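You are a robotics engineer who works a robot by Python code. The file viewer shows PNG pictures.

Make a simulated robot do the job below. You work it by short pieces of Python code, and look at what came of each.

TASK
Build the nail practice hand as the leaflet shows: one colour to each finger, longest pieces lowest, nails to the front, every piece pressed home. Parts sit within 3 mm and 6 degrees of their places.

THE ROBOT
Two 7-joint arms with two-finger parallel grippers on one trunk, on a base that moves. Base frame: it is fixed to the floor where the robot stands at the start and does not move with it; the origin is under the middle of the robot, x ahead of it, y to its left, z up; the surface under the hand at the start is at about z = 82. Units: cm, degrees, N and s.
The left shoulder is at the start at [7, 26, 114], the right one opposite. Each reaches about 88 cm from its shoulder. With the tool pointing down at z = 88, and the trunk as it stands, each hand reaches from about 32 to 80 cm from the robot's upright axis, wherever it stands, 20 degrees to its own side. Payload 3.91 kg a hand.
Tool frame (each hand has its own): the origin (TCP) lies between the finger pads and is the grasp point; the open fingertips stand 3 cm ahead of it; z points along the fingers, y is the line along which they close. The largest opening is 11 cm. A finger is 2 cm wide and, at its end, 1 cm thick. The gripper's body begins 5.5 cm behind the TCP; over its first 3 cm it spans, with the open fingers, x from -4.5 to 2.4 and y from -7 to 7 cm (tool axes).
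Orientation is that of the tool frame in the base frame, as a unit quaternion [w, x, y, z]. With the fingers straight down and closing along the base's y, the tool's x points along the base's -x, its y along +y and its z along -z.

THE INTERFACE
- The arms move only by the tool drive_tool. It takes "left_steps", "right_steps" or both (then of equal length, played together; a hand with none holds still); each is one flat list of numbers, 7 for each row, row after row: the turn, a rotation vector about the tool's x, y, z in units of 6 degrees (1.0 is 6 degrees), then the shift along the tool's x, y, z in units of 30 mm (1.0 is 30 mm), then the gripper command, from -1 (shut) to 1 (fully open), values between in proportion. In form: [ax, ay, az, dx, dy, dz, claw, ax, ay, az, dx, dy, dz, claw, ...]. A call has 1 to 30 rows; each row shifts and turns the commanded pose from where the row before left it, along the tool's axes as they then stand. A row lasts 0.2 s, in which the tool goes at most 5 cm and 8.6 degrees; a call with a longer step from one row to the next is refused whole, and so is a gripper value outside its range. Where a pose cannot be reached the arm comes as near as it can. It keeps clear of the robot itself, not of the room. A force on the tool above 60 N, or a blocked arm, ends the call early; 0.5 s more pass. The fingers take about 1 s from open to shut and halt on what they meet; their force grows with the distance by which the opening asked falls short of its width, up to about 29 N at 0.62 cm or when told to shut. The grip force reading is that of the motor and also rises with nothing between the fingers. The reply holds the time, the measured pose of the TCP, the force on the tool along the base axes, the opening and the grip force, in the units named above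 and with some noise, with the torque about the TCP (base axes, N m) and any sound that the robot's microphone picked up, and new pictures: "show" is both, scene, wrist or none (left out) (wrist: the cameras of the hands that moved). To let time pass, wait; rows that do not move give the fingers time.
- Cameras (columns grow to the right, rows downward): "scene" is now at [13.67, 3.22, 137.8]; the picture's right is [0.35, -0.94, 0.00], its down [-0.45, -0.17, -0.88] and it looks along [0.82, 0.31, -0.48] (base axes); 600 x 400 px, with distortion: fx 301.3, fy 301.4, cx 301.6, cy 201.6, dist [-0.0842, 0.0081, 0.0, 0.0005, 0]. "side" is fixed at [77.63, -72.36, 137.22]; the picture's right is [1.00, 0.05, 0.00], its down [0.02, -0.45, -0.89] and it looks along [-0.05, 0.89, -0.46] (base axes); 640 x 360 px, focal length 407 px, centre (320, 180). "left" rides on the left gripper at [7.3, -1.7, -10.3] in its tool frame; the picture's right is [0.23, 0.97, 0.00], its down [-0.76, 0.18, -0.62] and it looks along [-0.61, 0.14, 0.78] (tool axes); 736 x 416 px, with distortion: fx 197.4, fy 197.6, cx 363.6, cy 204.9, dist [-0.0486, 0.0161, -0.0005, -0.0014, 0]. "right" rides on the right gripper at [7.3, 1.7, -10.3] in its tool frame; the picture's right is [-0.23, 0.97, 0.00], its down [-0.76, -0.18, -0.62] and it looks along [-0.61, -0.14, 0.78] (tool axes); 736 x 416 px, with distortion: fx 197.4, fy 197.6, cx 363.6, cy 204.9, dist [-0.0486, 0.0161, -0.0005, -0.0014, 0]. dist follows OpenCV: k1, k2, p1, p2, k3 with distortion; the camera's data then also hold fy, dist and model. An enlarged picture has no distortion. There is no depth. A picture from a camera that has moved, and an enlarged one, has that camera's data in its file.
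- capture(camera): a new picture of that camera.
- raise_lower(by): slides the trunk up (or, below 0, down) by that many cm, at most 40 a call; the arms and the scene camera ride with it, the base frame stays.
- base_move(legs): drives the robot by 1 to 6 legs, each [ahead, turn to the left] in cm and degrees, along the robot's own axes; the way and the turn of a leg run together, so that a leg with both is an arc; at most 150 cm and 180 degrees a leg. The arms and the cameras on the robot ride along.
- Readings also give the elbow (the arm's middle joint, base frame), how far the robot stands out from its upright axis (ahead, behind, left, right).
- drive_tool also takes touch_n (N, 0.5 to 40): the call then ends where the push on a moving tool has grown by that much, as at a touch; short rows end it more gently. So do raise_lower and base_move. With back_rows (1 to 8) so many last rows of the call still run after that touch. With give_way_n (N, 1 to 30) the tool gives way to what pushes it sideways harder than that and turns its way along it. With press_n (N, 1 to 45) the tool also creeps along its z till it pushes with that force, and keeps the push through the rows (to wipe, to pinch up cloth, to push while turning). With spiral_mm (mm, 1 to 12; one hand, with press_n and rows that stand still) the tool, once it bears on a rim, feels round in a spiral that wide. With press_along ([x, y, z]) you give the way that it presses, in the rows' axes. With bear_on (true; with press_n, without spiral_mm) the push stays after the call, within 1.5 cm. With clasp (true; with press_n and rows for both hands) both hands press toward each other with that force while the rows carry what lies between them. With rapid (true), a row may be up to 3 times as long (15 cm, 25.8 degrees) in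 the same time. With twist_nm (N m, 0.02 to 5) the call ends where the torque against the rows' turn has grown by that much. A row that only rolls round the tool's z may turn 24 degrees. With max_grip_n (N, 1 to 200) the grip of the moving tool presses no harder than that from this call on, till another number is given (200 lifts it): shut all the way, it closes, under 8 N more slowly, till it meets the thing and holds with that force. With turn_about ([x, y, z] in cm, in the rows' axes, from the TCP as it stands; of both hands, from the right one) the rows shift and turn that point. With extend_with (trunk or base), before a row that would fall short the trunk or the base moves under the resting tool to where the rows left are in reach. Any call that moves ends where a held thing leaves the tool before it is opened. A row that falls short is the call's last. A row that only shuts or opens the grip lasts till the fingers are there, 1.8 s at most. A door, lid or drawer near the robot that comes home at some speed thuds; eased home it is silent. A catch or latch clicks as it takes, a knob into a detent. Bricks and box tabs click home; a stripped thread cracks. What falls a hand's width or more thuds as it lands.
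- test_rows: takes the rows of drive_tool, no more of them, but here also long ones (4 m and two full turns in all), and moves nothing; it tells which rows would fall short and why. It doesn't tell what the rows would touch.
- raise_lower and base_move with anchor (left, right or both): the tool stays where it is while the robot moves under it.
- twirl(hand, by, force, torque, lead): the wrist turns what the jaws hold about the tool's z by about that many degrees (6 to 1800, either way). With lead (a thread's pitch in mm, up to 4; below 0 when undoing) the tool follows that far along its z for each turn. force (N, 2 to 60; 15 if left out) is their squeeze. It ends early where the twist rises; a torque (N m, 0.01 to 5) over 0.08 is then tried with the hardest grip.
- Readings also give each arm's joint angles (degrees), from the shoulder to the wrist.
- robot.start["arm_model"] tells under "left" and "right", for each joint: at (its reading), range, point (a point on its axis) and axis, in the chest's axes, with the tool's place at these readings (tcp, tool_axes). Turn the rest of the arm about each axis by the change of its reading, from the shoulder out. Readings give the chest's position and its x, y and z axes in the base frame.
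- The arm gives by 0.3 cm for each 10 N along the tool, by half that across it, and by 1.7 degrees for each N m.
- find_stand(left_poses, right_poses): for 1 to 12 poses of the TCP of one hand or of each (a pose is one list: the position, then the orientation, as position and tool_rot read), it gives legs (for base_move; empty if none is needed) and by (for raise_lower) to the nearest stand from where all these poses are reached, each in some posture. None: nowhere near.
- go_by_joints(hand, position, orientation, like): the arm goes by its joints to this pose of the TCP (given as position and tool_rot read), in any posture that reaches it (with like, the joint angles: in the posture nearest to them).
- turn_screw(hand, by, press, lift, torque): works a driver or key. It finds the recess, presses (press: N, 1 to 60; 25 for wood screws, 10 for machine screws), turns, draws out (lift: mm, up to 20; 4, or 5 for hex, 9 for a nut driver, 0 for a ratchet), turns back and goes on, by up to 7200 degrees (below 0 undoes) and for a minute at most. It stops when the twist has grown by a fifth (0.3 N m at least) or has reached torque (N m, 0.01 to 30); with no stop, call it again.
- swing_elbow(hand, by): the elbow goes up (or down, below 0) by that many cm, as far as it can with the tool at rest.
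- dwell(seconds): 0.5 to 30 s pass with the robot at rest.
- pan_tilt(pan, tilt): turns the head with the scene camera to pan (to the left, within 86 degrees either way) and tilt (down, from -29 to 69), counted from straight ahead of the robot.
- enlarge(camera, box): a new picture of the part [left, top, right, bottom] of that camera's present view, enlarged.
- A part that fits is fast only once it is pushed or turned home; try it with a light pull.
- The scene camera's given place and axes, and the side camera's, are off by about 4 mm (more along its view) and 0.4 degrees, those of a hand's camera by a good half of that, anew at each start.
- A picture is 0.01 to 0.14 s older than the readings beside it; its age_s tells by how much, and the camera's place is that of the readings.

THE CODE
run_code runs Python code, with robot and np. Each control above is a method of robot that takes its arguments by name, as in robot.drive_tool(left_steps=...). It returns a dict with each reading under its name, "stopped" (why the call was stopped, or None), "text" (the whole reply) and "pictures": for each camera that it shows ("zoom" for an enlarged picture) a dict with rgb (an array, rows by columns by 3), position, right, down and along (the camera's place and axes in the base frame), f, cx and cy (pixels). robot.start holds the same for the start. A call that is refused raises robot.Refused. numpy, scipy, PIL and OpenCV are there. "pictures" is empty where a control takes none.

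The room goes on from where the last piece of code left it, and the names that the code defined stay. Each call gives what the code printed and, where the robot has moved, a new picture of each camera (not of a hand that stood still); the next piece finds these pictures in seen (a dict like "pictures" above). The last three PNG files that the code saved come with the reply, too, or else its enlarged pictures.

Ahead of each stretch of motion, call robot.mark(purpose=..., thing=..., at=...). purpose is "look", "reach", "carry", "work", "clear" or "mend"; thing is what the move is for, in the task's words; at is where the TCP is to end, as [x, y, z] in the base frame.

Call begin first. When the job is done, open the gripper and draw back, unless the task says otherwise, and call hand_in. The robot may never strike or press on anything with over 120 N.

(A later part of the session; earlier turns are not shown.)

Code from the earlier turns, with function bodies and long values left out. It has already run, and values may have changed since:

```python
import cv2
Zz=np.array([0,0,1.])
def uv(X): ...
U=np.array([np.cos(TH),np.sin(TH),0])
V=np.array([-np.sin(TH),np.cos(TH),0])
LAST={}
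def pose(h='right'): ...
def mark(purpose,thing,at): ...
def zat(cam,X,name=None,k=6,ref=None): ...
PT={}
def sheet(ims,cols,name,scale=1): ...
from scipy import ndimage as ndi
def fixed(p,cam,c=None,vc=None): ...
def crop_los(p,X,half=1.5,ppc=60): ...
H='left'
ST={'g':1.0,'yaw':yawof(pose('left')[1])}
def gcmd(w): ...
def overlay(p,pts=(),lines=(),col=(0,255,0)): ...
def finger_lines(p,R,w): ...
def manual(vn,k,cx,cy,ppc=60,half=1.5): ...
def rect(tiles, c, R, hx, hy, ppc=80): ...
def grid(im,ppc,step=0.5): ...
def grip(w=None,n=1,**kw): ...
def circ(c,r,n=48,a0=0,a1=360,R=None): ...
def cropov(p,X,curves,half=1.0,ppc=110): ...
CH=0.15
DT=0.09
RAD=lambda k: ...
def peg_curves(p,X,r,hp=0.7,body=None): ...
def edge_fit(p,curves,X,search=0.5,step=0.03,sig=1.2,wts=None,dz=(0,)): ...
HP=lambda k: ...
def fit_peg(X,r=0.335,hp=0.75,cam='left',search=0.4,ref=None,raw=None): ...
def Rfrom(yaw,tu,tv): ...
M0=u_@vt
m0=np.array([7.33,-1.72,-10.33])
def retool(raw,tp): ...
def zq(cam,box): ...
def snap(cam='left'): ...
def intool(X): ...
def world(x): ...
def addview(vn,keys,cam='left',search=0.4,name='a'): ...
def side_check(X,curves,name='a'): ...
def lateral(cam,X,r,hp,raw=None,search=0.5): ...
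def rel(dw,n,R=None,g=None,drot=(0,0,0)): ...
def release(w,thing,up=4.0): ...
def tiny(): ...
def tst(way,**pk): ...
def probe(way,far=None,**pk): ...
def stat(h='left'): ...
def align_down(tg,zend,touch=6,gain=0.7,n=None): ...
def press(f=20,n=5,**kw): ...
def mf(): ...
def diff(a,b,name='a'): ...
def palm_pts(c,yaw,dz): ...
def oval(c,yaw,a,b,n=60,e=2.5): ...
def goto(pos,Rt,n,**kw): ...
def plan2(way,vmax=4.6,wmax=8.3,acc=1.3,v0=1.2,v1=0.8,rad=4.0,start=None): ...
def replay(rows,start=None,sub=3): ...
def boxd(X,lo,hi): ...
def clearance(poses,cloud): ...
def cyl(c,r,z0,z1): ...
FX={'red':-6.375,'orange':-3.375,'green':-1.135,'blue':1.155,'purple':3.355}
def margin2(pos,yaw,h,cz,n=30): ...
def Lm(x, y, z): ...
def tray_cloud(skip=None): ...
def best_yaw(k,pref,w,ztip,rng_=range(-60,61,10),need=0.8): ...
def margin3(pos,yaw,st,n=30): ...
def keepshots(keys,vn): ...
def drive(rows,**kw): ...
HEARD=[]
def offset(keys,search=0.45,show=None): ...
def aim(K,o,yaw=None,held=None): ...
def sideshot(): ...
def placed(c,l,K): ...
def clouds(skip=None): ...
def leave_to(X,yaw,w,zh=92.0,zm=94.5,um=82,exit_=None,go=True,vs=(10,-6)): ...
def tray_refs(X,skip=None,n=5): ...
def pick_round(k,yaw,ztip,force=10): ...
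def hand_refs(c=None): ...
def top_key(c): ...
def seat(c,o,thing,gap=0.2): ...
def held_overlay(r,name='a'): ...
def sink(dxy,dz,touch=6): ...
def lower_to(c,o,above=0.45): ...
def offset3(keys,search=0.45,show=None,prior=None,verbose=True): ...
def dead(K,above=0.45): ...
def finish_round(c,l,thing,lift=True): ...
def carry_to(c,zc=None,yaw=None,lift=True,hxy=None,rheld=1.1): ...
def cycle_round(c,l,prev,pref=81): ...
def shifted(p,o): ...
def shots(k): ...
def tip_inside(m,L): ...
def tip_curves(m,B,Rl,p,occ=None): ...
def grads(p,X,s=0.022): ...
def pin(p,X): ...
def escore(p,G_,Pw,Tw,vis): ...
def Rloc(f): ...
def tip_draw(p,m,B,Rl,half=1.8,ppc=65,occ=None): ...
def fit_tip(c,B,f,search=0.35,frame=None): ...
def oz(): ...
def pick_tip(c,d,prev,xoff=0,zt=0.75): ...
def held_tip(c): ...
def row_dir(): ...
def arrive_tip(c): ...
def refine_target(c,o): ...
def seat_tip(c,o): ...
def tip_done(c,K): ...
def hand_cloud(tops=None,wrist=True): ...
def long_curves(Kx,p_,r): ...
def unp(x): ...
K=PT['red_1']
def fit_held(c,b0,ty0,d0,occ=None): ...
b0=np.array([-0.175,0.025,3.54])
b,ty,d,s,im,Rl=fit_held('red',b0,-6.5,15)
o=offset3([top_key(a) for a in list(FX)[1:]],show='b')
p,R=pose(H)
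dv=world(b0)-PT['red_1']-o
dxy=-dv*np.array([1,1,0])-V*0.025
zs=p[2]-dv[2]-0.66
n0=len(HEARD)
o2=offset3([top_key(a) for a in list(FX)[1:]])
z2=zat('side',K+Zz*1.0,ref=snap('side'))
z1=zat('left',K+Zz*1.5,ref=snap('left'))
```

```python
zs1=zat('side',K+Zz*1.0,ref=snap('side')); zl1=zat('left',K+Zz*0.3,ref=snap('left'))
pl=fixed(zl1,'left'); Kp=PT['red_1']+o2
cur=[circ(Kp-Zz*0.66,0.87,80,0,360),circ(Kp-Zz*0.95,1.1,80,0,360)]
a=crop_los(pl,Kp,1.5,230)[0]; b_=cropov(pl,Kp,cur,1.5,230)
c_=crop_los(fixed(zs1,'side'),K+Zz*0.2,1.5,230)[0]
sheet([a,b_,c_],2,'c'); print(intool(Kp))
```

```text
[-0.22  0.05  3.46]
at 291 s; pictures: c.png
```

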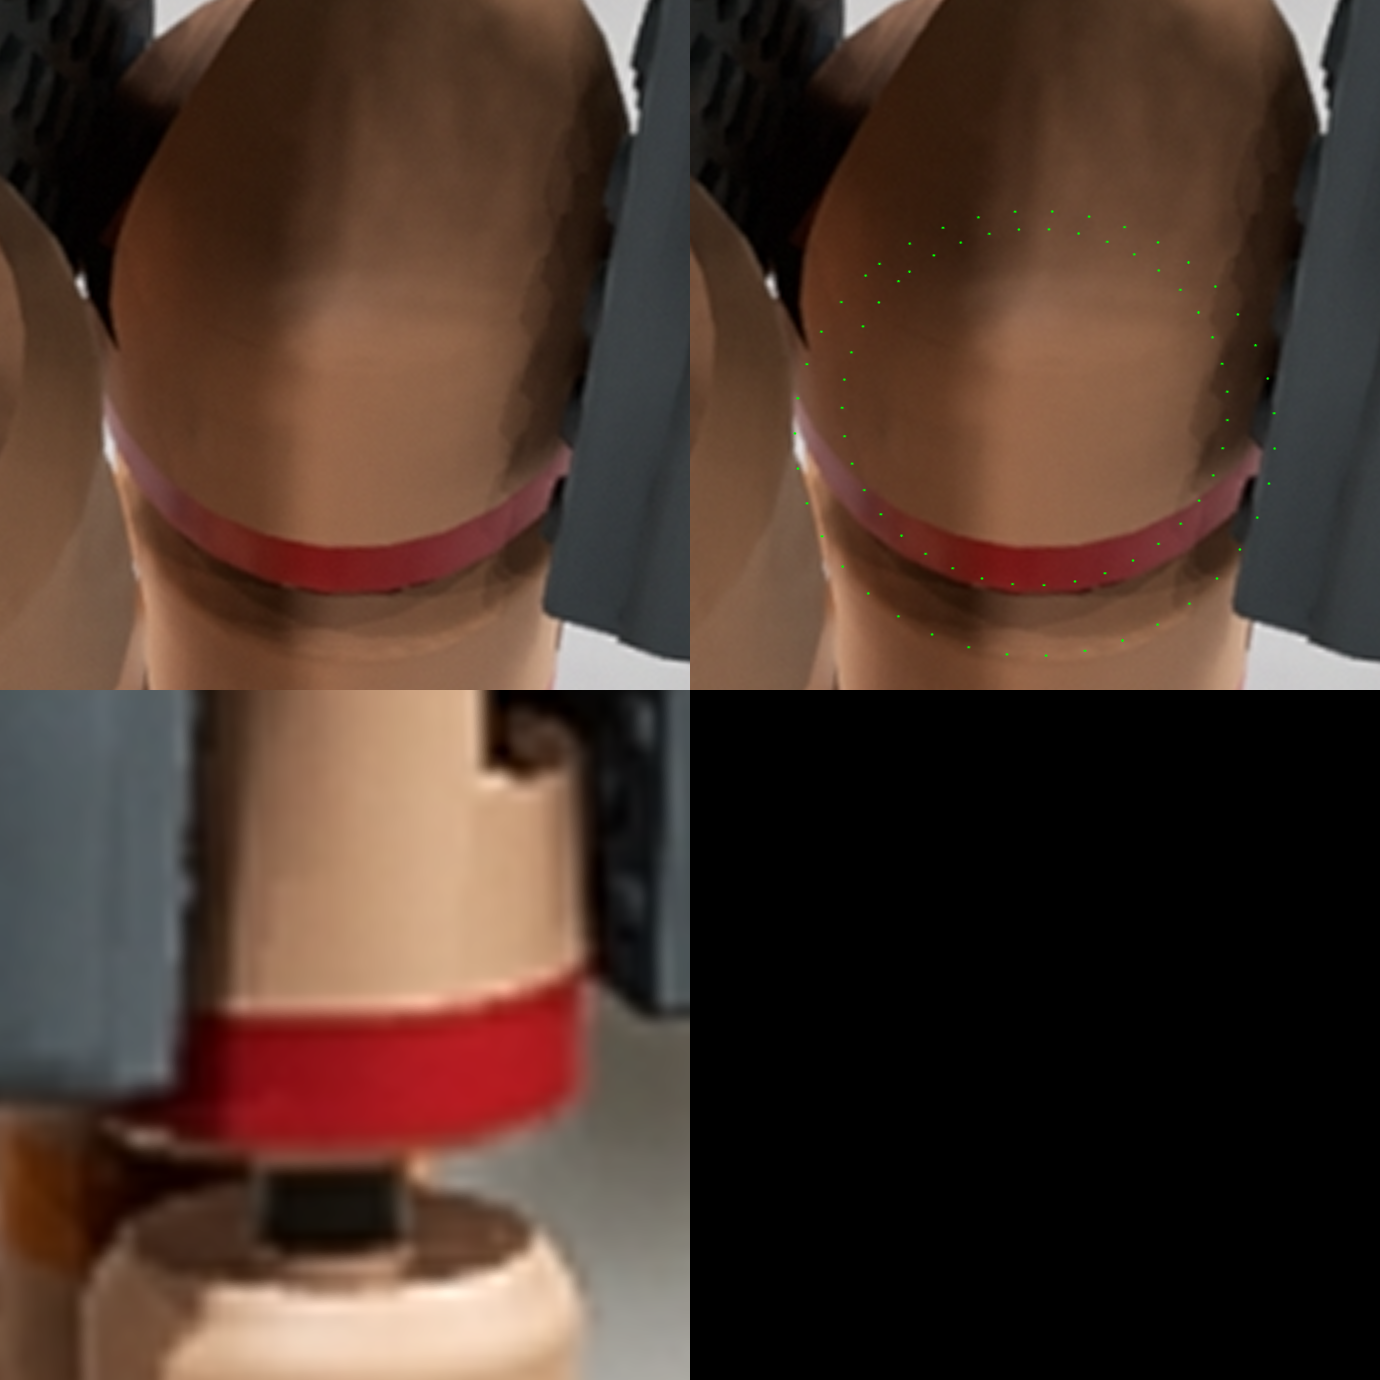

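```python
from scipy.optimize import least_squares
def band_edges(im,x0,x1,y0,y1):
    f=im.astype(float); red=ndi.gaussian_filter(1-(f[...,1]+8)/(f[...,0]+8),2); T=[];Bm=[]
    for x in range(x0,x1,6):
        col=red[y0:y1,x]; hi=col.max()
        if hi<0.6: continue
        i=col.argmax(); th=(hi+0.22)/2; a=i
        while a>0 and col[a]>th: a-=1
        b=i
        while b<len(col)-1 and col[b]>th: b+=1
        T.append((x,y0+a+(th-col[a])/(col[a+1]-col[a]+1e-9))); Bm.append((x,y0+b-(th-col[b])/(col[b-1]-col[b]+1e-9)))
    return np.array(T),np.array(Bm)
def efit(P,xc,a=252):
    f=lambda q:q[0]+q[1]*np.sqrt(np.clip(a*a-(P[:,0]-xc)**2,0,None))+q[2]*(P[:,0]-xc)-P[:,1]
    r=least_squares(f,[P[:,1].mean(),0.2,0],loss='soft_l1'); return r.x[0],np.degrees(np.arcsin(r.x[1])),np.degrees(np.arctan(r.x[2])),np.std(r.fun)
T,Bm=band_edges(c_,200,575,230,500); print('tip top',efit(T,337)); print('tip bot',efit(Bm,340))
c2=crop_los(fixed(zs1,'side'),K-Zz*4.3,1.5,230)[0]
T2,B2=band_edges(c2,110,570,100,440); print('thumb',efit(T2,335),efit(B2,335))
d=K-zs1['position']; print('elev',np.degrees(np.arctan2(-d[2],np.hypot(d[0],d[1]))),'az',np.degrees(np.arctan2(d@V,d@U)))
sheet([c_,c2],2,'c')
```

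```text
tip top (np.float64(266.17942891351254), np.float64(14.3035847970156), np.float64(-1.0087244295569344), np.float64(1.2231210732254358))
tip bot (np.float64(380.0366719469072), np.float64(18.975310069057976), np.float64(-1.1075423871742889), np.float64(1.6926199675632372))
thumb (np.float64(162.65064593855934), np.float64(15.667914763749687), np.float64(-0.40174922795014406), np.float64(74.51378075383728)) (np.float64(268.0955895121577), np.float64(23.132812495506307), np.float64(-0.9447466652125832), np.float64(609.5951144433456))
elev 15.905540629822882 az 70.63674401613736
at 291 s; pictures: c.png
```

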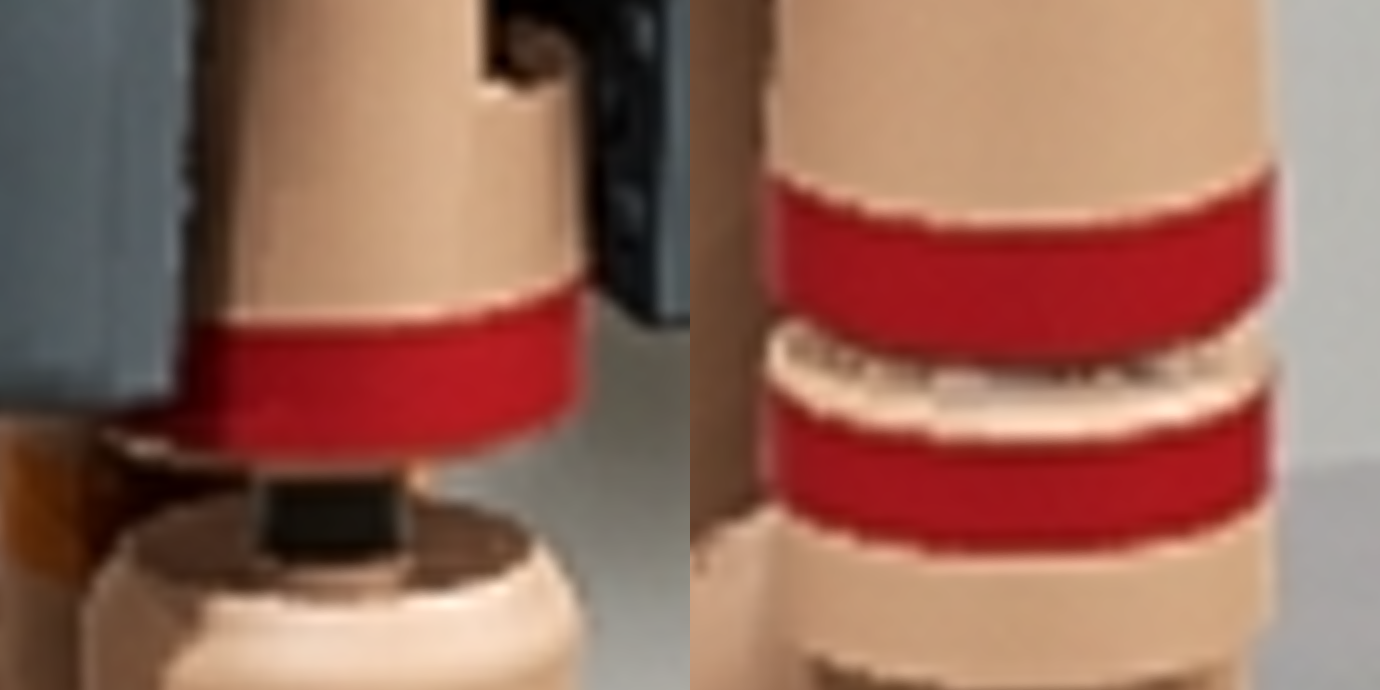

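```python
p,R=pose(H); al=[float(a) for a in R.T@(-Zz)]; n0=len(HEARD)
mark('work','red fingertip',p-Zz*0.6)
press(5,4,press_along=al); print('moved',uv(pose(H)[0]-p),HEARD[n0:])
o2=offset3([top_key(a) for a in list(FX)[1:]])
zs1=zat('side',K+Zz*1.0,ref=snap('side')); z1=zat('left',K+Zz*1.5,ref=snap('left'))
sheet([z1,crop_los(fixed(zs1,'side'),K+Zz*0.5,2.2,95)[0]],2,'c')
```

```text
t=291.8 uvz=[ 93.58  35.3  101.27] yaw=96.7 tilt=[-0.27  6.63] F=[ 0.3 -1.3  4.5] w=2.15 gf=8.6 q=[56, 118, -95, 71, -64, 20, 33] cz=127.86
moved [-0.   -0.12 -0.1 ] []
  off [-0.04 -0.23 -0.  ] {'orange_2': 0.01, 'green_2': 0.0, 'blue_2': 0.01}
at 292 s; pictures: scene, side, c.png
```

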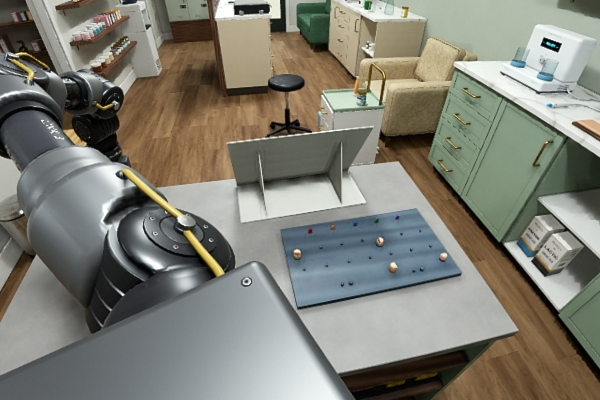

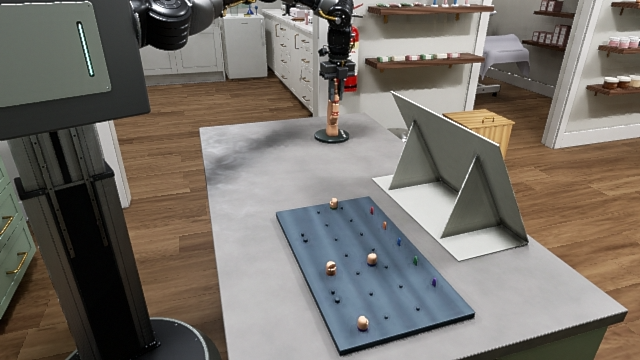

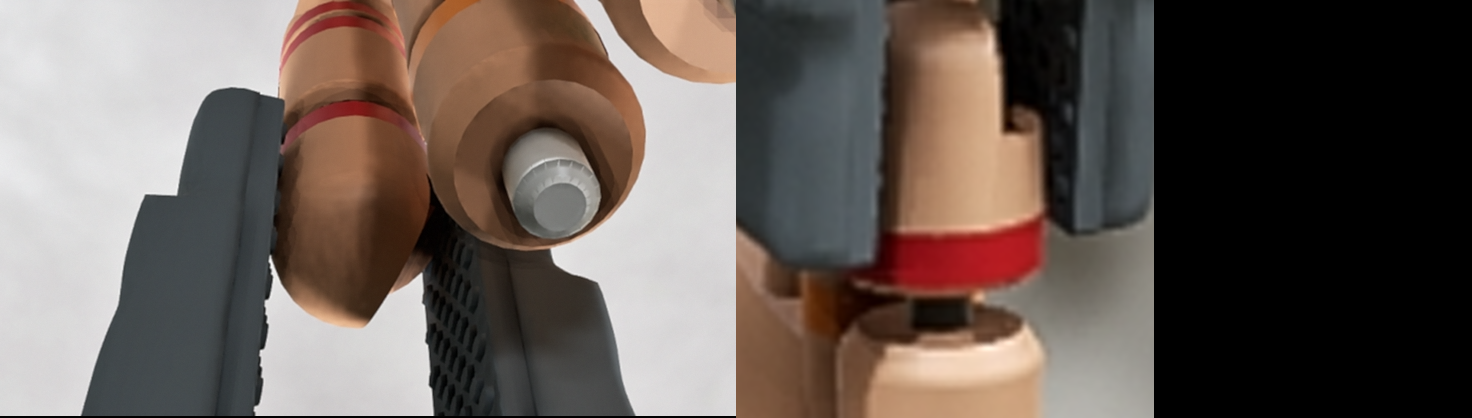

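```python
p,R=pose(H); mark('mend','red fingertip',p-Zz*0.45-V*0.1); n0=len(HEARD)
drive(rel(Zz*0.27-V*0.02,1)); stat(H)
o2=offset3([top_key(a) for a in list(FX)[1:]]); print('peg in tool',intool(PT['red_1']+o2),'bottom - peg',uv(world(b0)-PT['red_1']-o2))
zs1=zat('side',K+Zz*1.0,ref=snap('side')); c_=crop_los(fixed(zs1,'side'),K+Zz*0.2,1.5,230)[0]
zl1=zat('left',K+Zz*0.3,ref=snap('left')); pl=fixed(zl1,'left'); Kp=PT['red_1']+o2
sheet([c_,cropov(pl,Kp,[circ(Kp-Zz*0.66,0.87,80,0,360),circ(Kp-Zz*0.95,1.1,80,0,360),circ(world(b0)+Zz*0.68,1.1,80,0,360)],1.5,230)],2,'c'); print(CH,DT)
```

```text
t=292.3 uvz=[ 93.57  35.5  101.31] yaw=96.7 tilt=[-0.36  6.56] F=[-0.7 -0.1  0.7] w=2.15 gf=8.5 q=[56, 118, -94, 71, -64, 20, 33] cz=127.89
  off [-0.06  0.03  0.01] {'orange_2': 0.01, 'green_2': 0.0, 'blue_2': 0.0, 'purple_2': 0.01}
peg in tool [-0.23  0.05  3.46] bottom - peg [-0.03  0.06 -0.08]
0.15 0.09
at 292 s; pictures: scene, side, c.png
```

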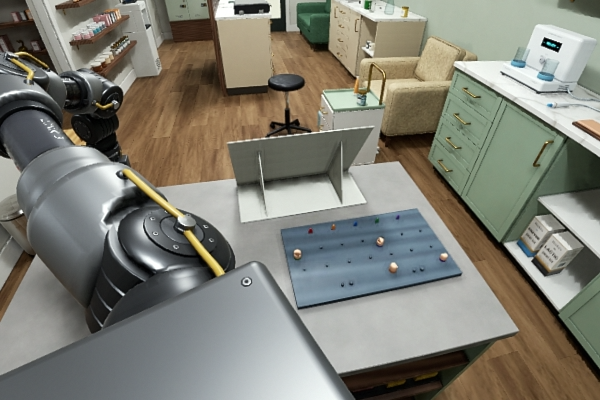

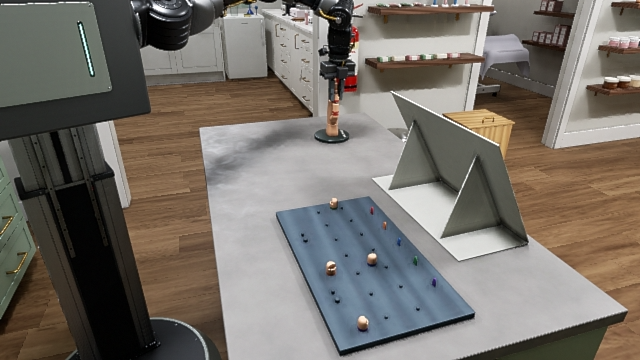

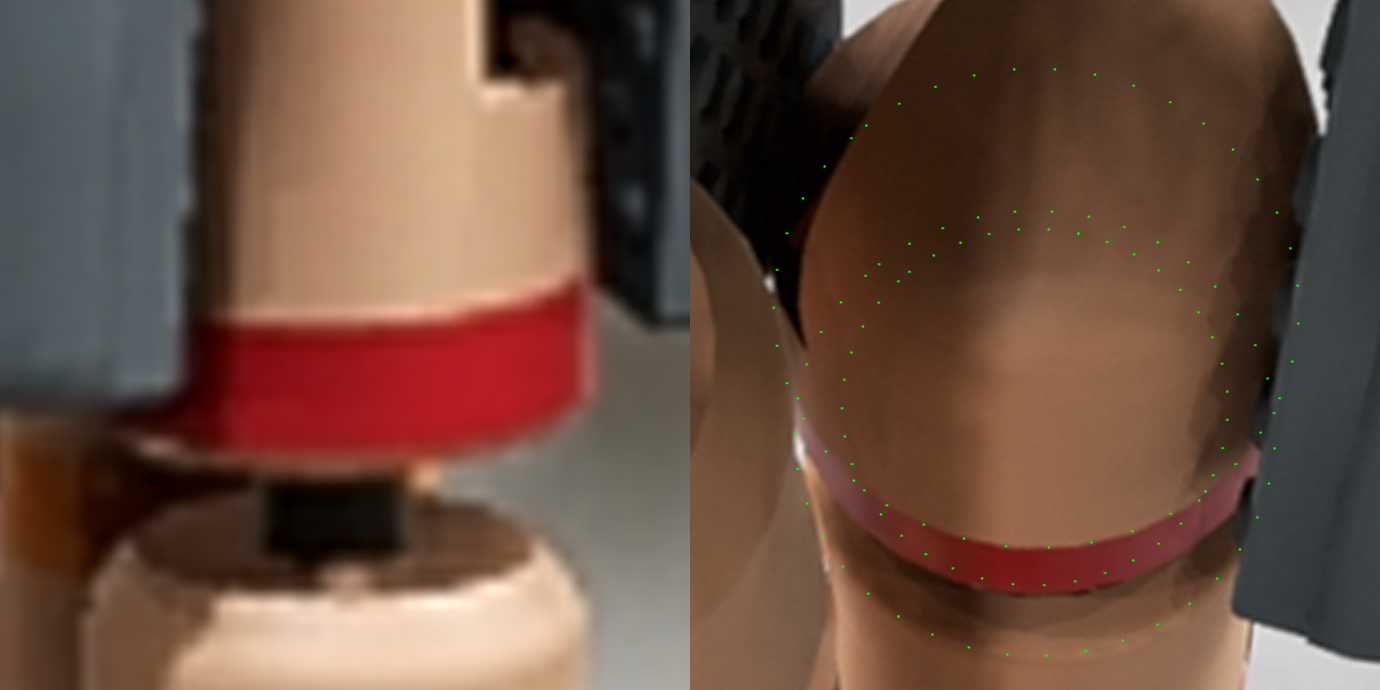

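```python
p,R=pose(H); n0=len(HEARD); mark('work','red fingertip',p-Zz*0.55-V*0.12)
drive(rel(-V*0.11+U*0.01,1)+rel(-Zz*0.22-V*0.02,1)+rel(-Zz*0.28,1),touch_n=4); stat(H); print(HEARD[n0:])
o2=offset3([top_key(a) for a in list(FX)[1:]]); print('peg in tool',intool(PT['red_1']+o2),'bottom - peg',uv(world(b0)-PT['red_1']-o2))
zs1=zat('side',K+Zz*1.0,ref=snap('side')); c_=crop_los(fixed(zs1,'side'),K+Zz*0.2,1.5,230)[0]
zl1=zat('left',K+Zz*0.3,ref=snap('left')); pl=fixed(zl1,'left'); Kp=PT['red_1']+o2
sheet([c_,cropov(pl,Kp,[circ(Kp-Zz*0.66,0.87,80,0,360),circ(Kp-Zz*0.95,1.1,80,0,360),circ(world(b0)+Zz*0.68,1.1,80,0,360)],1.5,230)],2,'c')
```

```text
t=293.6 uvz=[ 93.63  35.39 101.14] yaw=96.7 tilt=[-0.36  6.56] F=[-0.2  0.9  0.9] w=2.15 gf=9.1 q=[56, 118, -95, 71, -64, 20, 33] cz=127.89 STOP=stopped in row 3 (left hand): the force on the tool changed by as much as was asked; the commanded pose now lies on the row's line, as far along as the tool got
[]
  off [-0.02 -0.09 -0.06] {'orange_2': 0.02, 'green_2': 0.0, 'blue_2': 0.02}
peg in tool [-0.21  0.03  3.35] bottom - peg [-0.01  0.06 -0.19]
at 294 s; pictures: scene, side, c.png
```

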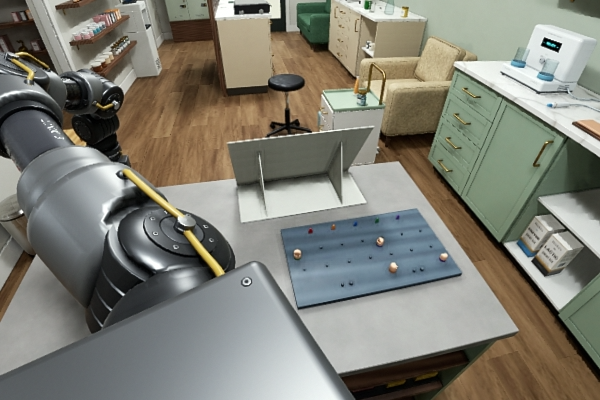

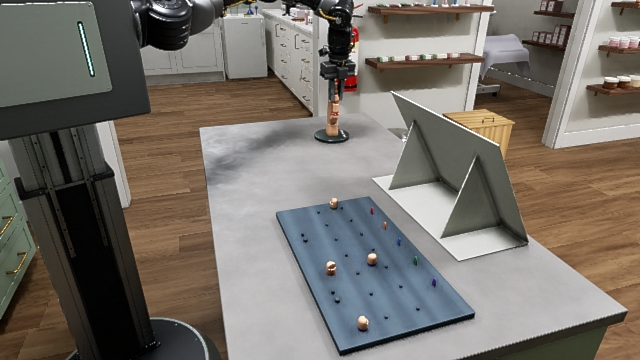

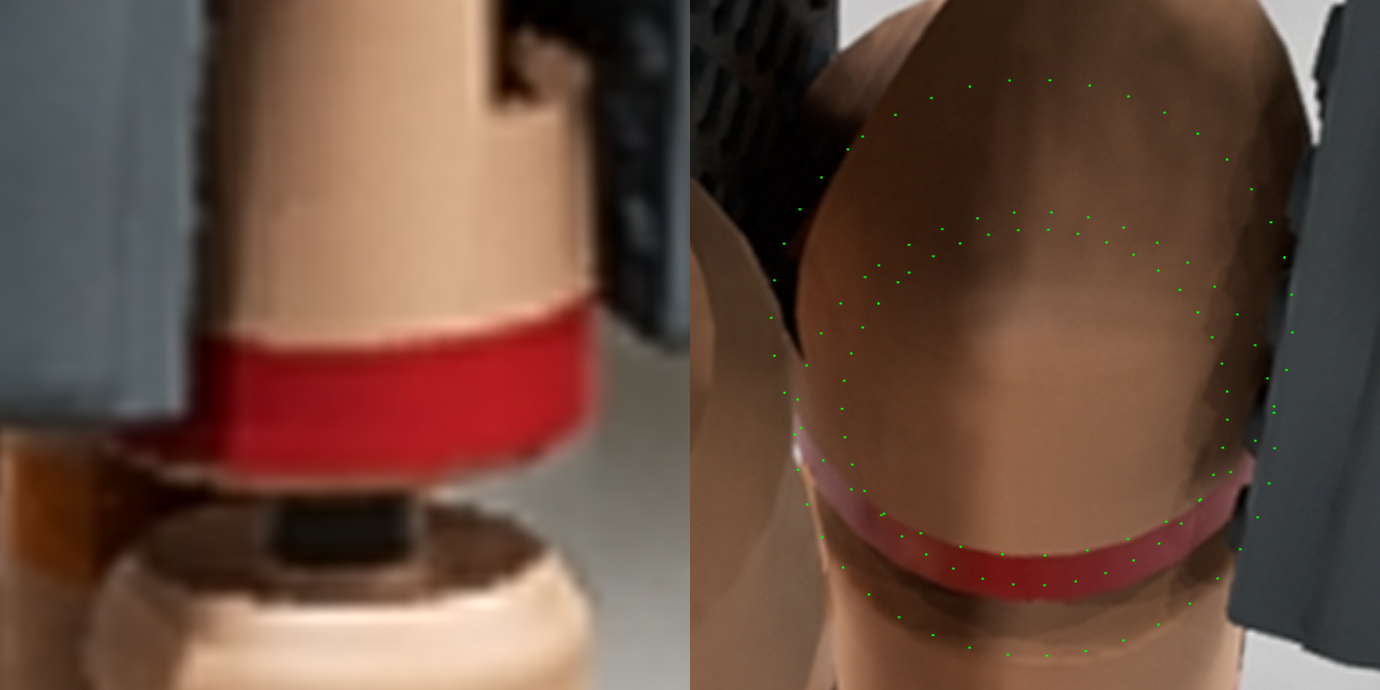

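```python
def look2():
    global o2,zs1,zl1
    o2=offset3([top_key(a) for a in list(FX)[1:]]); print('peg in tool',intool(PT['red_1']+o2),'bottom - peg',uv(world(b0)-PT['red_1']-o2))
    zs1=zat('side',K+Zz*1.0,ref=snap('side')); c_=crop_los(fixed(zs1,'side'),K+Zz*0.2,1.5,230)[0]
    zl1=zat('left',K+Zz*0.3,ref=snap('left')); pl=fixed(zl1,'left'); Kp=PT['red_1']+o2
    sheet([c_,cropov(pl,Kp,[circ(Kp-Zz*0.66,0.87,80,0,360),circ(Kp-Zz*0.95,1.1,80,0,360),circ(world(b0)+Zz*0.68,1.1,80,0,360)],1.5,230)],2,'c')
p,R=pose(H); mark('mend','red fingertip',p+Zz*0.22)
drive(rel(Zz*0.22,1)); stat(H); look2()
```

```text
t=294.1 uvz=[ 93.62  35.38 101.26] yaw=96.7 tilt=[-0.36  6.56] F=[-0.3  1.8 -2.4] w=2.15 gf=8.8 q=[55, 118, -94, 71, -64, 20, 33] cz=127.89
  off [ 0.01 -0.11  0.03] {'orange_2': 0.0, 'green_2': 0.0, 'blue_2': 0.0}
peg in tool [-0.23  0.07  3.39] bottom - peg [-0.05  0.07 -0.15]
at 294 s; pictures: scene, side, c.png
```

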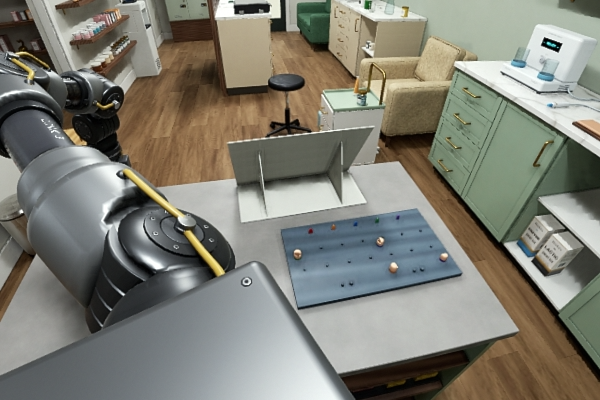

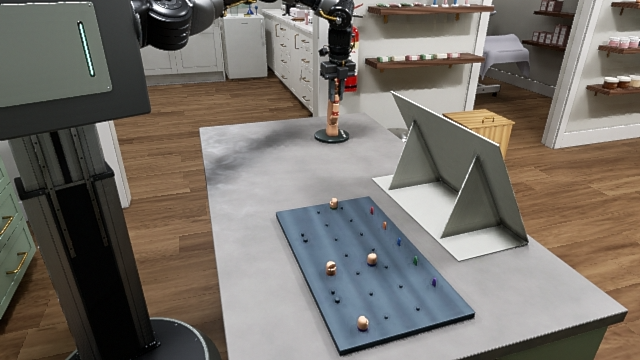

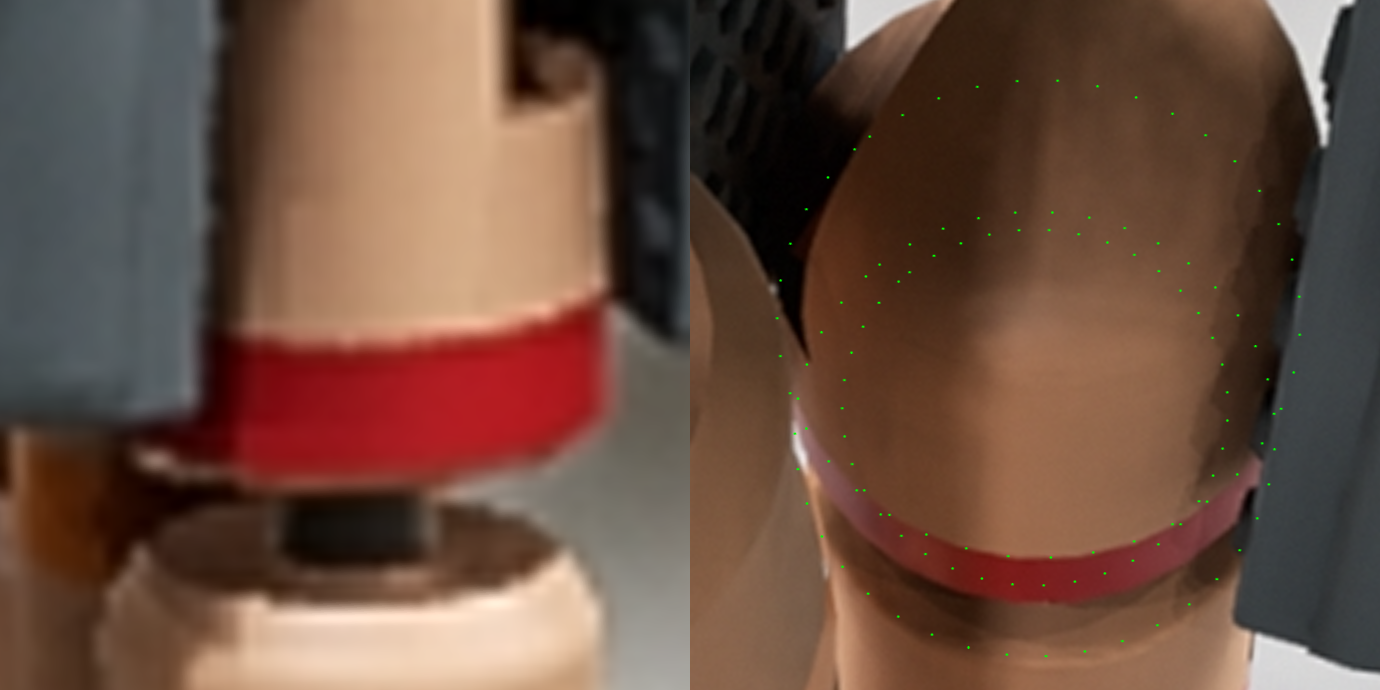

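```python
p,R=pose(H); al=[float(a) for a in R.T@(-Zz)]; n0=len(HEARD); mark('work','red fingertip',p-Zz*0.6+V*0.1)
rows=rel(V*0.10-U*0.04-Zz*0.15,1); rows[1]=1.2/6
rows+=[0,0,0,0,0,0,ST['g']]*4
drive(rows,press_n=8,press_along=al,turn_about=[float(a) for a in b0]); stat(H); print('moved',uv(pose(H)[0]-p),HEARD[n0:]); look2()
```

```text
t=295.4 uvz=[ 93.57  35.29 100.98] yaw=96.6 tilt=[-0.54  7.72] F=[ 1.1 -2.2  8.4] w=2.16 gf=8.9 q=[55, 117, -95, 71, -64, 19, 33] cz=127.85
moved [-0.05 -0.09 -0.28] []
  off [-0.12 -0.21 -0.08] {'orange_2': 0.02, 'green_2': 0.01, 'blue_2': 0.01}
peg in tool [-0.28 -0.    3.2 ] bottom - peg [ 0.01  0.16 -0.32]
at 295 s; pictures: scene, side, c.png
```

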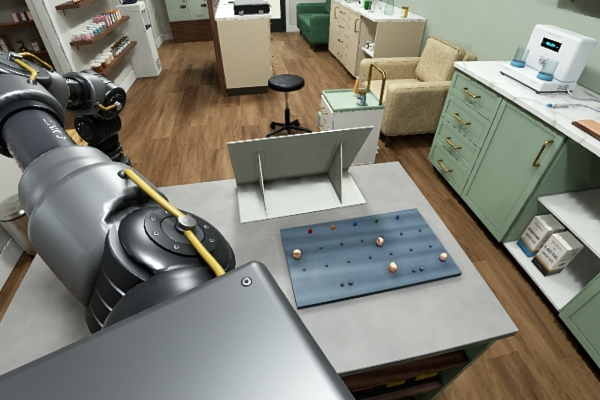

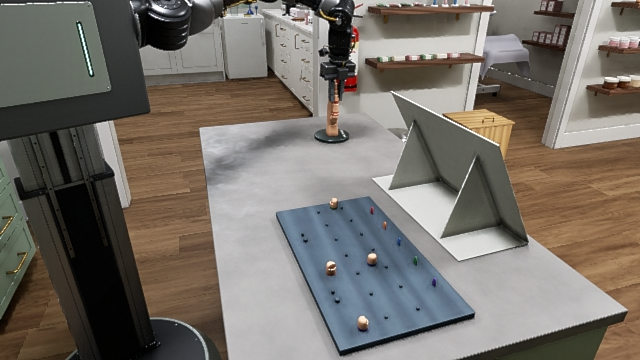

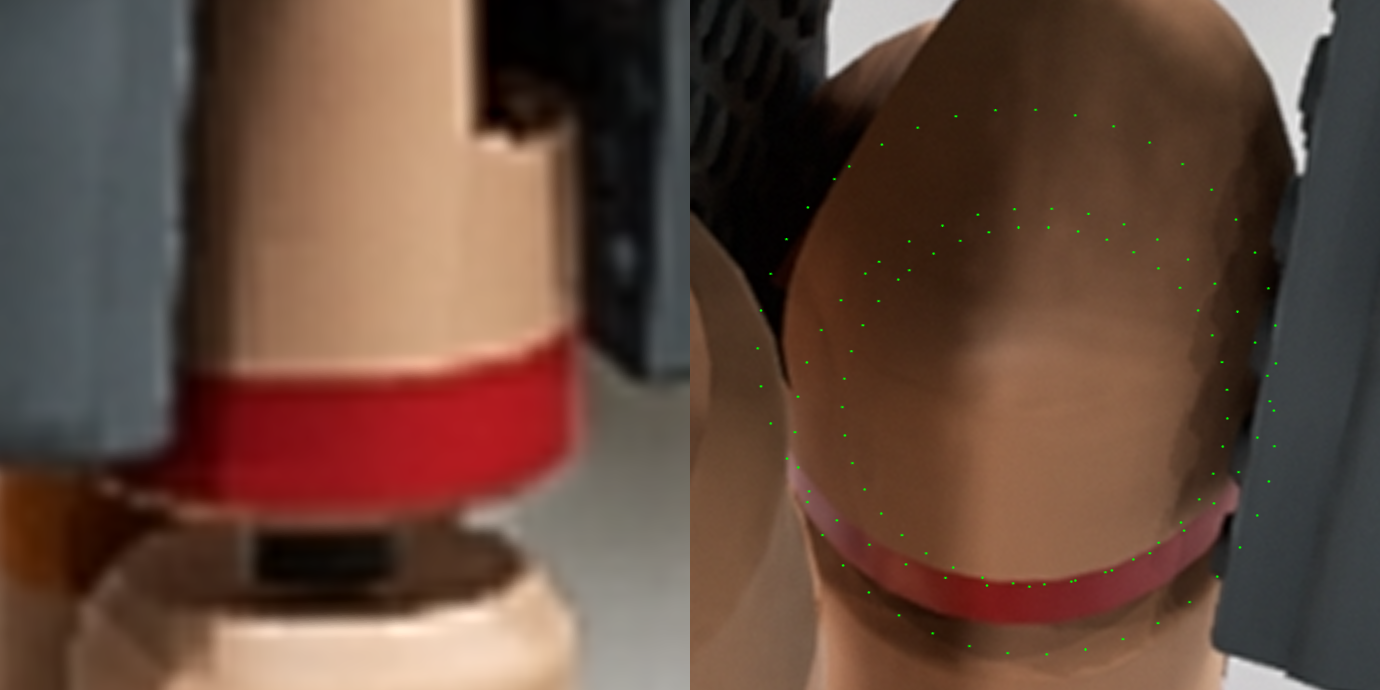

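```python
def toolcrop(z,x,half=2.2,ppc=120):
    p=fixed(z,'left'); tp=z['tcp'] if 'tcp' in z else None
    return p,tp
print(z1.keys())
zn=zat('left',world(b0)+Zz*1.5,ref=snap('left'))
def tcrop(z,x=(0,0,2.2),half=2.0,ppc=130):
    # crop in the camera's own frame round a point fixed in the tool frame
    xc=M0.T@(np.array(x)-m0); p=dict(z); p.update(position=np.zeros(3),right=np.array([1.,0,0]),down=np.array([0,1.,0]),along=np.array([0,0,1.]))
    return p,xc
print([ (k,z1[k]) for k in ('f','cx','cy')],[ (k,zn[k]) for k in ('f','cx','cy')])
dx,dy=zn['cx']-z1['cx'],zn['cy']-z1['cy']
A=cv2.warpAffine(z1['rgb'].astype(np.uint8),np.float32([[1,0,dx],[0,1,dy]]),(736,416)); B=zn['rgb'].astype(np.uint8)
mix=np.stack([A.mean(2),B.mean(2),B.mean(2)],-1).astype(np.uint8)
sheet([A[:,150:550],B[:,150:550],mix[:,150:550]],3,'c',1.5)
T,Bm=band_edges(crop_los(fixed(zs1,'side'),K+Zz*0.2,1.5,230)[0],200,565,280,540); print(efit(T,327),LAST.get('left_ft_torque'))
```

```text
dict_keys(['position', 'right', 'down', 'along', 'f', 'cx', 'cy', 'age_s', 'rgb', 'stated', 'tcp'])
[('f', 1164.8), ('cx', 356.1), ('cy', 356.0)] [('f', 1164.8), ('cx', 361.8), ('cy', 356.0)]
(np.float64(313.59781112572676), np.float64(15.411858199913778), np.float64(-0.3386035673374878), np.float64(1.2302554110202606)) None
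at 295 s; pictures: c.png
```

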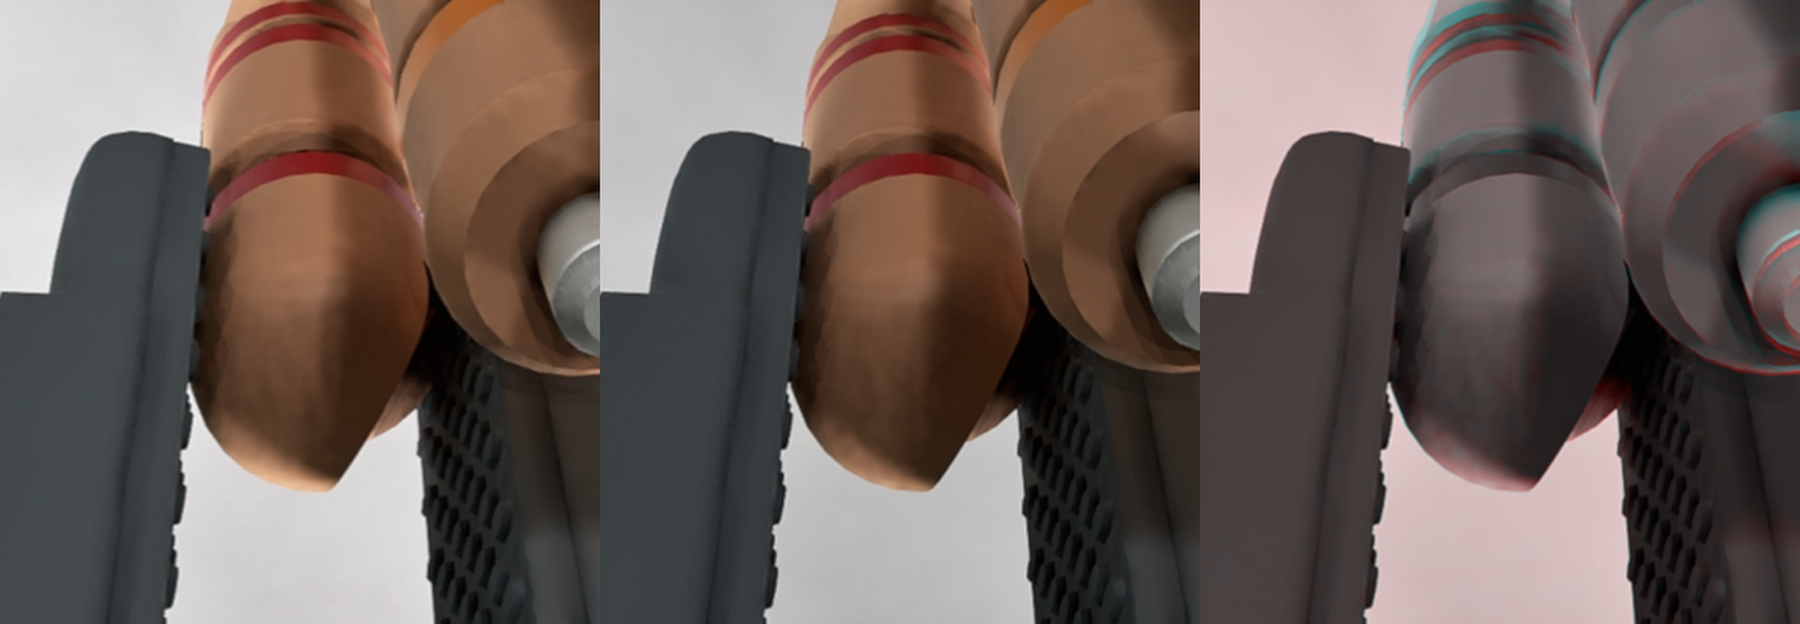

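```python
p,R=pose(H); n0=len(HEARD); mark('mend','red fingertip',p+Zz*0.1)
drive(rel(Zz*0.28,1)+[0,0,0,0,0,0,gcmd(2.65)]); stat(H); print(HEARD[n0:]); look2()
```

```text
t=296.9 uvz=[ 93.61  35.29 100.93] yaw=96.7 tilt=[-0.39  7.7 ] F=[-0.3  0.   0.9] w=2.66 gf=0.0 q=[55, 118, -94, 71, -64, 19, 34] cz=127.9
[]
  off [ 0.    0.02 -0.08] {'orange_2': 0.01, 'green_2': 0.0, 'blue_2': 0.01}
peg in tool [-0.06  0.09  3.18] bottom - peg [-0.05 -0.07 -0.37]
at 297 s; pictures: scene, left, side, c.png
```

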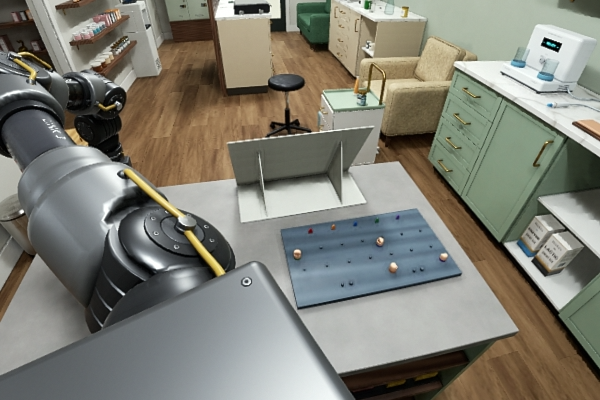

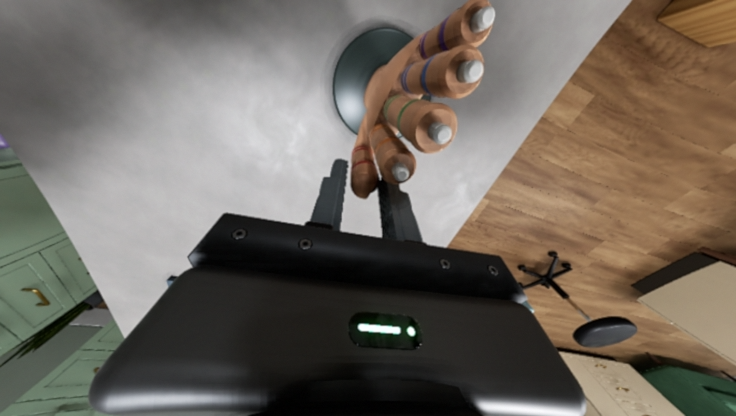

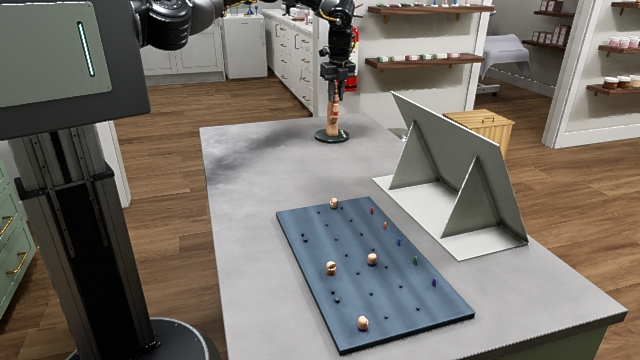

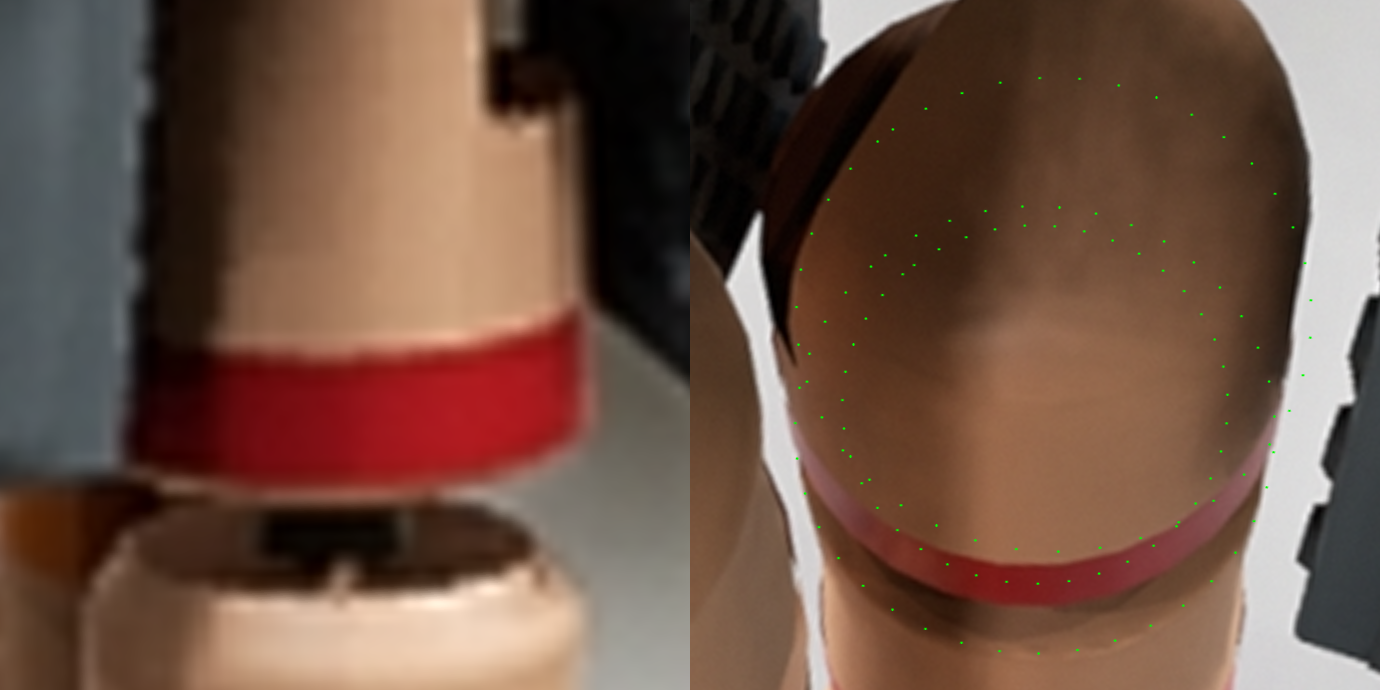

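```python
p,R=pose(H); n0=len(HEARD); mark('work','red fingertip',p-Zz*0.45); al=[float(a) for a in R.T@(-Zz)]
rows=rel(R[:,1]*0.05,1,g=-1.); drive(rows+[0,0,0,0,0,0,-1.],max_grip_n=25); stat(H); print(HEARD[n0:])
if len(HEARD)==n0: press(12,4,press_along=al)
print('moved',uv(pose(H)[0]-p),HEARD[n0:]); look2()
```

```text
t=297.9 uvz=[ 93.68  35.28 101.03] yaw=96.7 tilt=[-0.64  7.65] F=[-0.1 -0.6  0.7] w=2.11 gf=22.5 q=[55, 117, -94, 71, -64, 19, 33] cz=127.9
[]
t=299.1 uvz=[ 93.56  35.15 100.92] yaw=96.7 tilt=[-0.57  7.56] F=[-0.6 -1.8 10.4] w=2.11 gf=22.8 q=[55, 117, -95, 71, -64, 19, 34] cz=127.85
moved [-0.05 -0.14 -0.01] []
  off [-0.1  -0.21  0.02] {'orange_2': 0.02, 'green_2': 0.01, 'blue_2': 0.02}
peg in tool [-0.12  0.04  3.06] bottom - peg [-0.01  0.   -0.48]
at 299 s; pictures: scene, left, side, c.png
```

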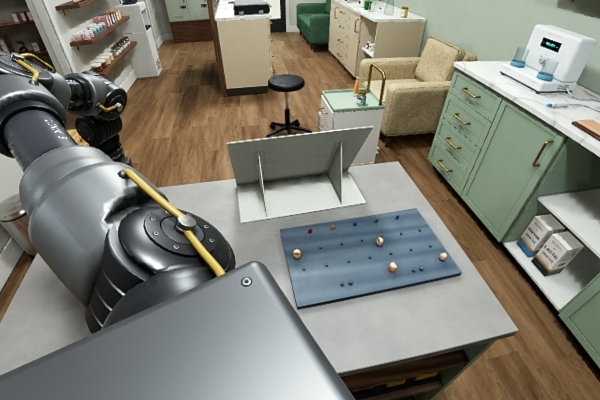

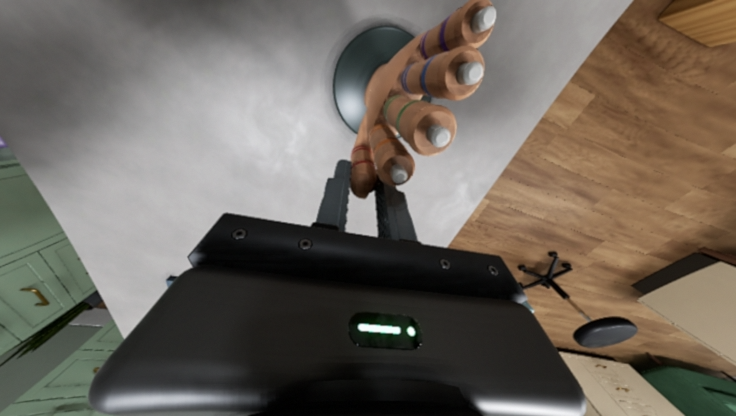

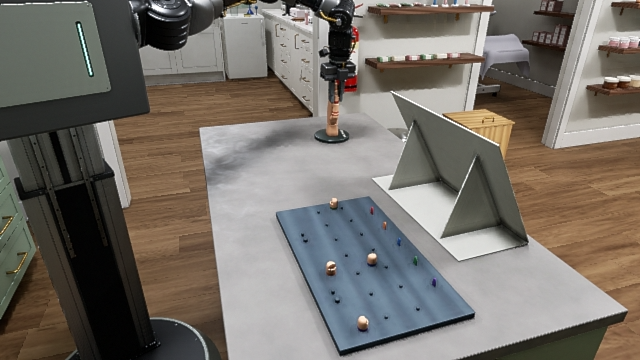

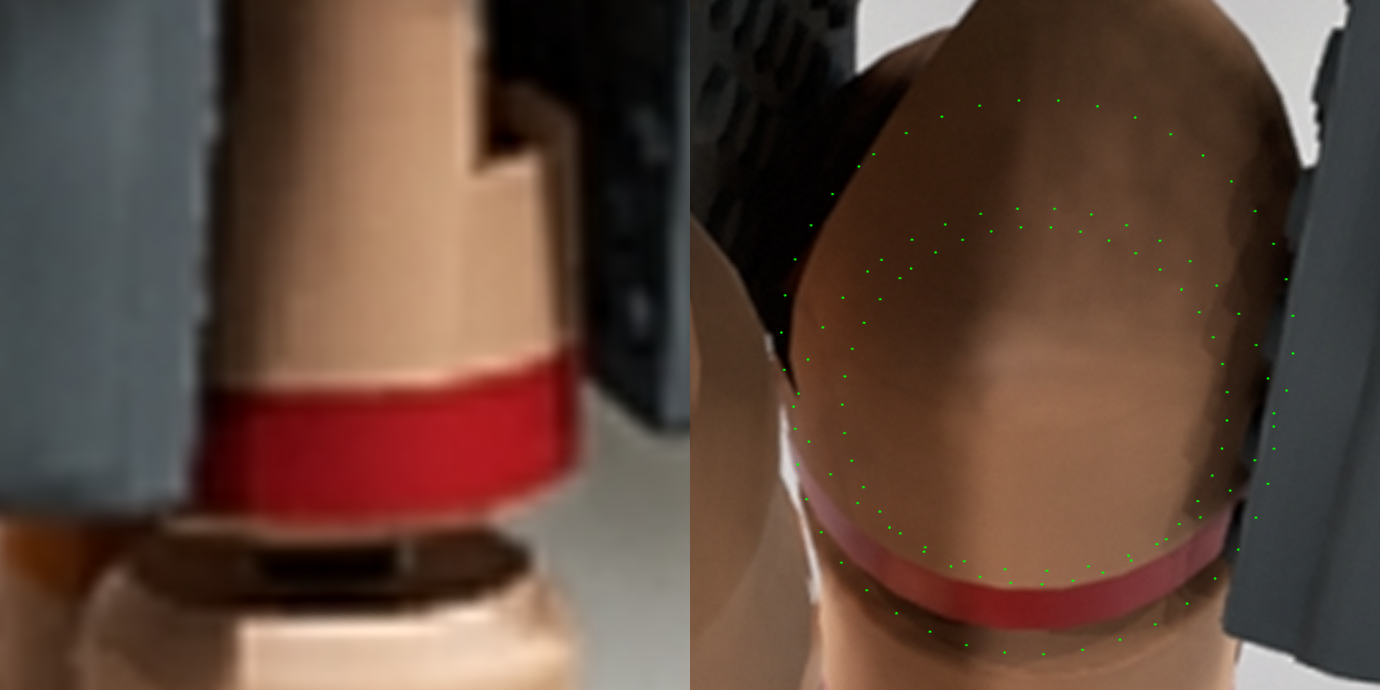

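```python
p,R=pose(H); n0=len(HEARD); mark('work','red fingertip',p-Zz*0.4); al=[float(a) for a in R.T@(-Zz)]
ax=R.T@Zz; rows=[]
for a in (8,-8,-8,8): rows+=[float(x) for x in ax*a/6]+[0,0,0,-1.]
b0=np.array([-0.1,0.04,3.37])
drive(rows,press_n=10,press_along=al,turn_about=[float(a) for a in b0]); stat(H)
print('moved',uv(pose(H)[0]-p),HEARD[n0:]); look2()
```

```text
>> ['heard: snap']
t=300.4 uvz=[ 93.57  35.34 100.59] yaw=96.9 tilt=[-0.56  7.72] F=[ 0.1 -1.1  6.1] w=2.11 gf=23.1 q=[55, 117, -96, 71, -63, 20, 34] cz=127.86
moved [ 0.01  0.2  -0.33] [(300.4, 'heard: snap')]
  off [-0.1   0.05  0.01] {'orange_2': 0.02, 'green_2': 0.01, 'blue_2': 0.01}
peg in tool [-0.02  0.04  2.76] bottom - peg [-0.    0.   -0.62]
at 300 s; pictures: scene, left, side, c.png
```

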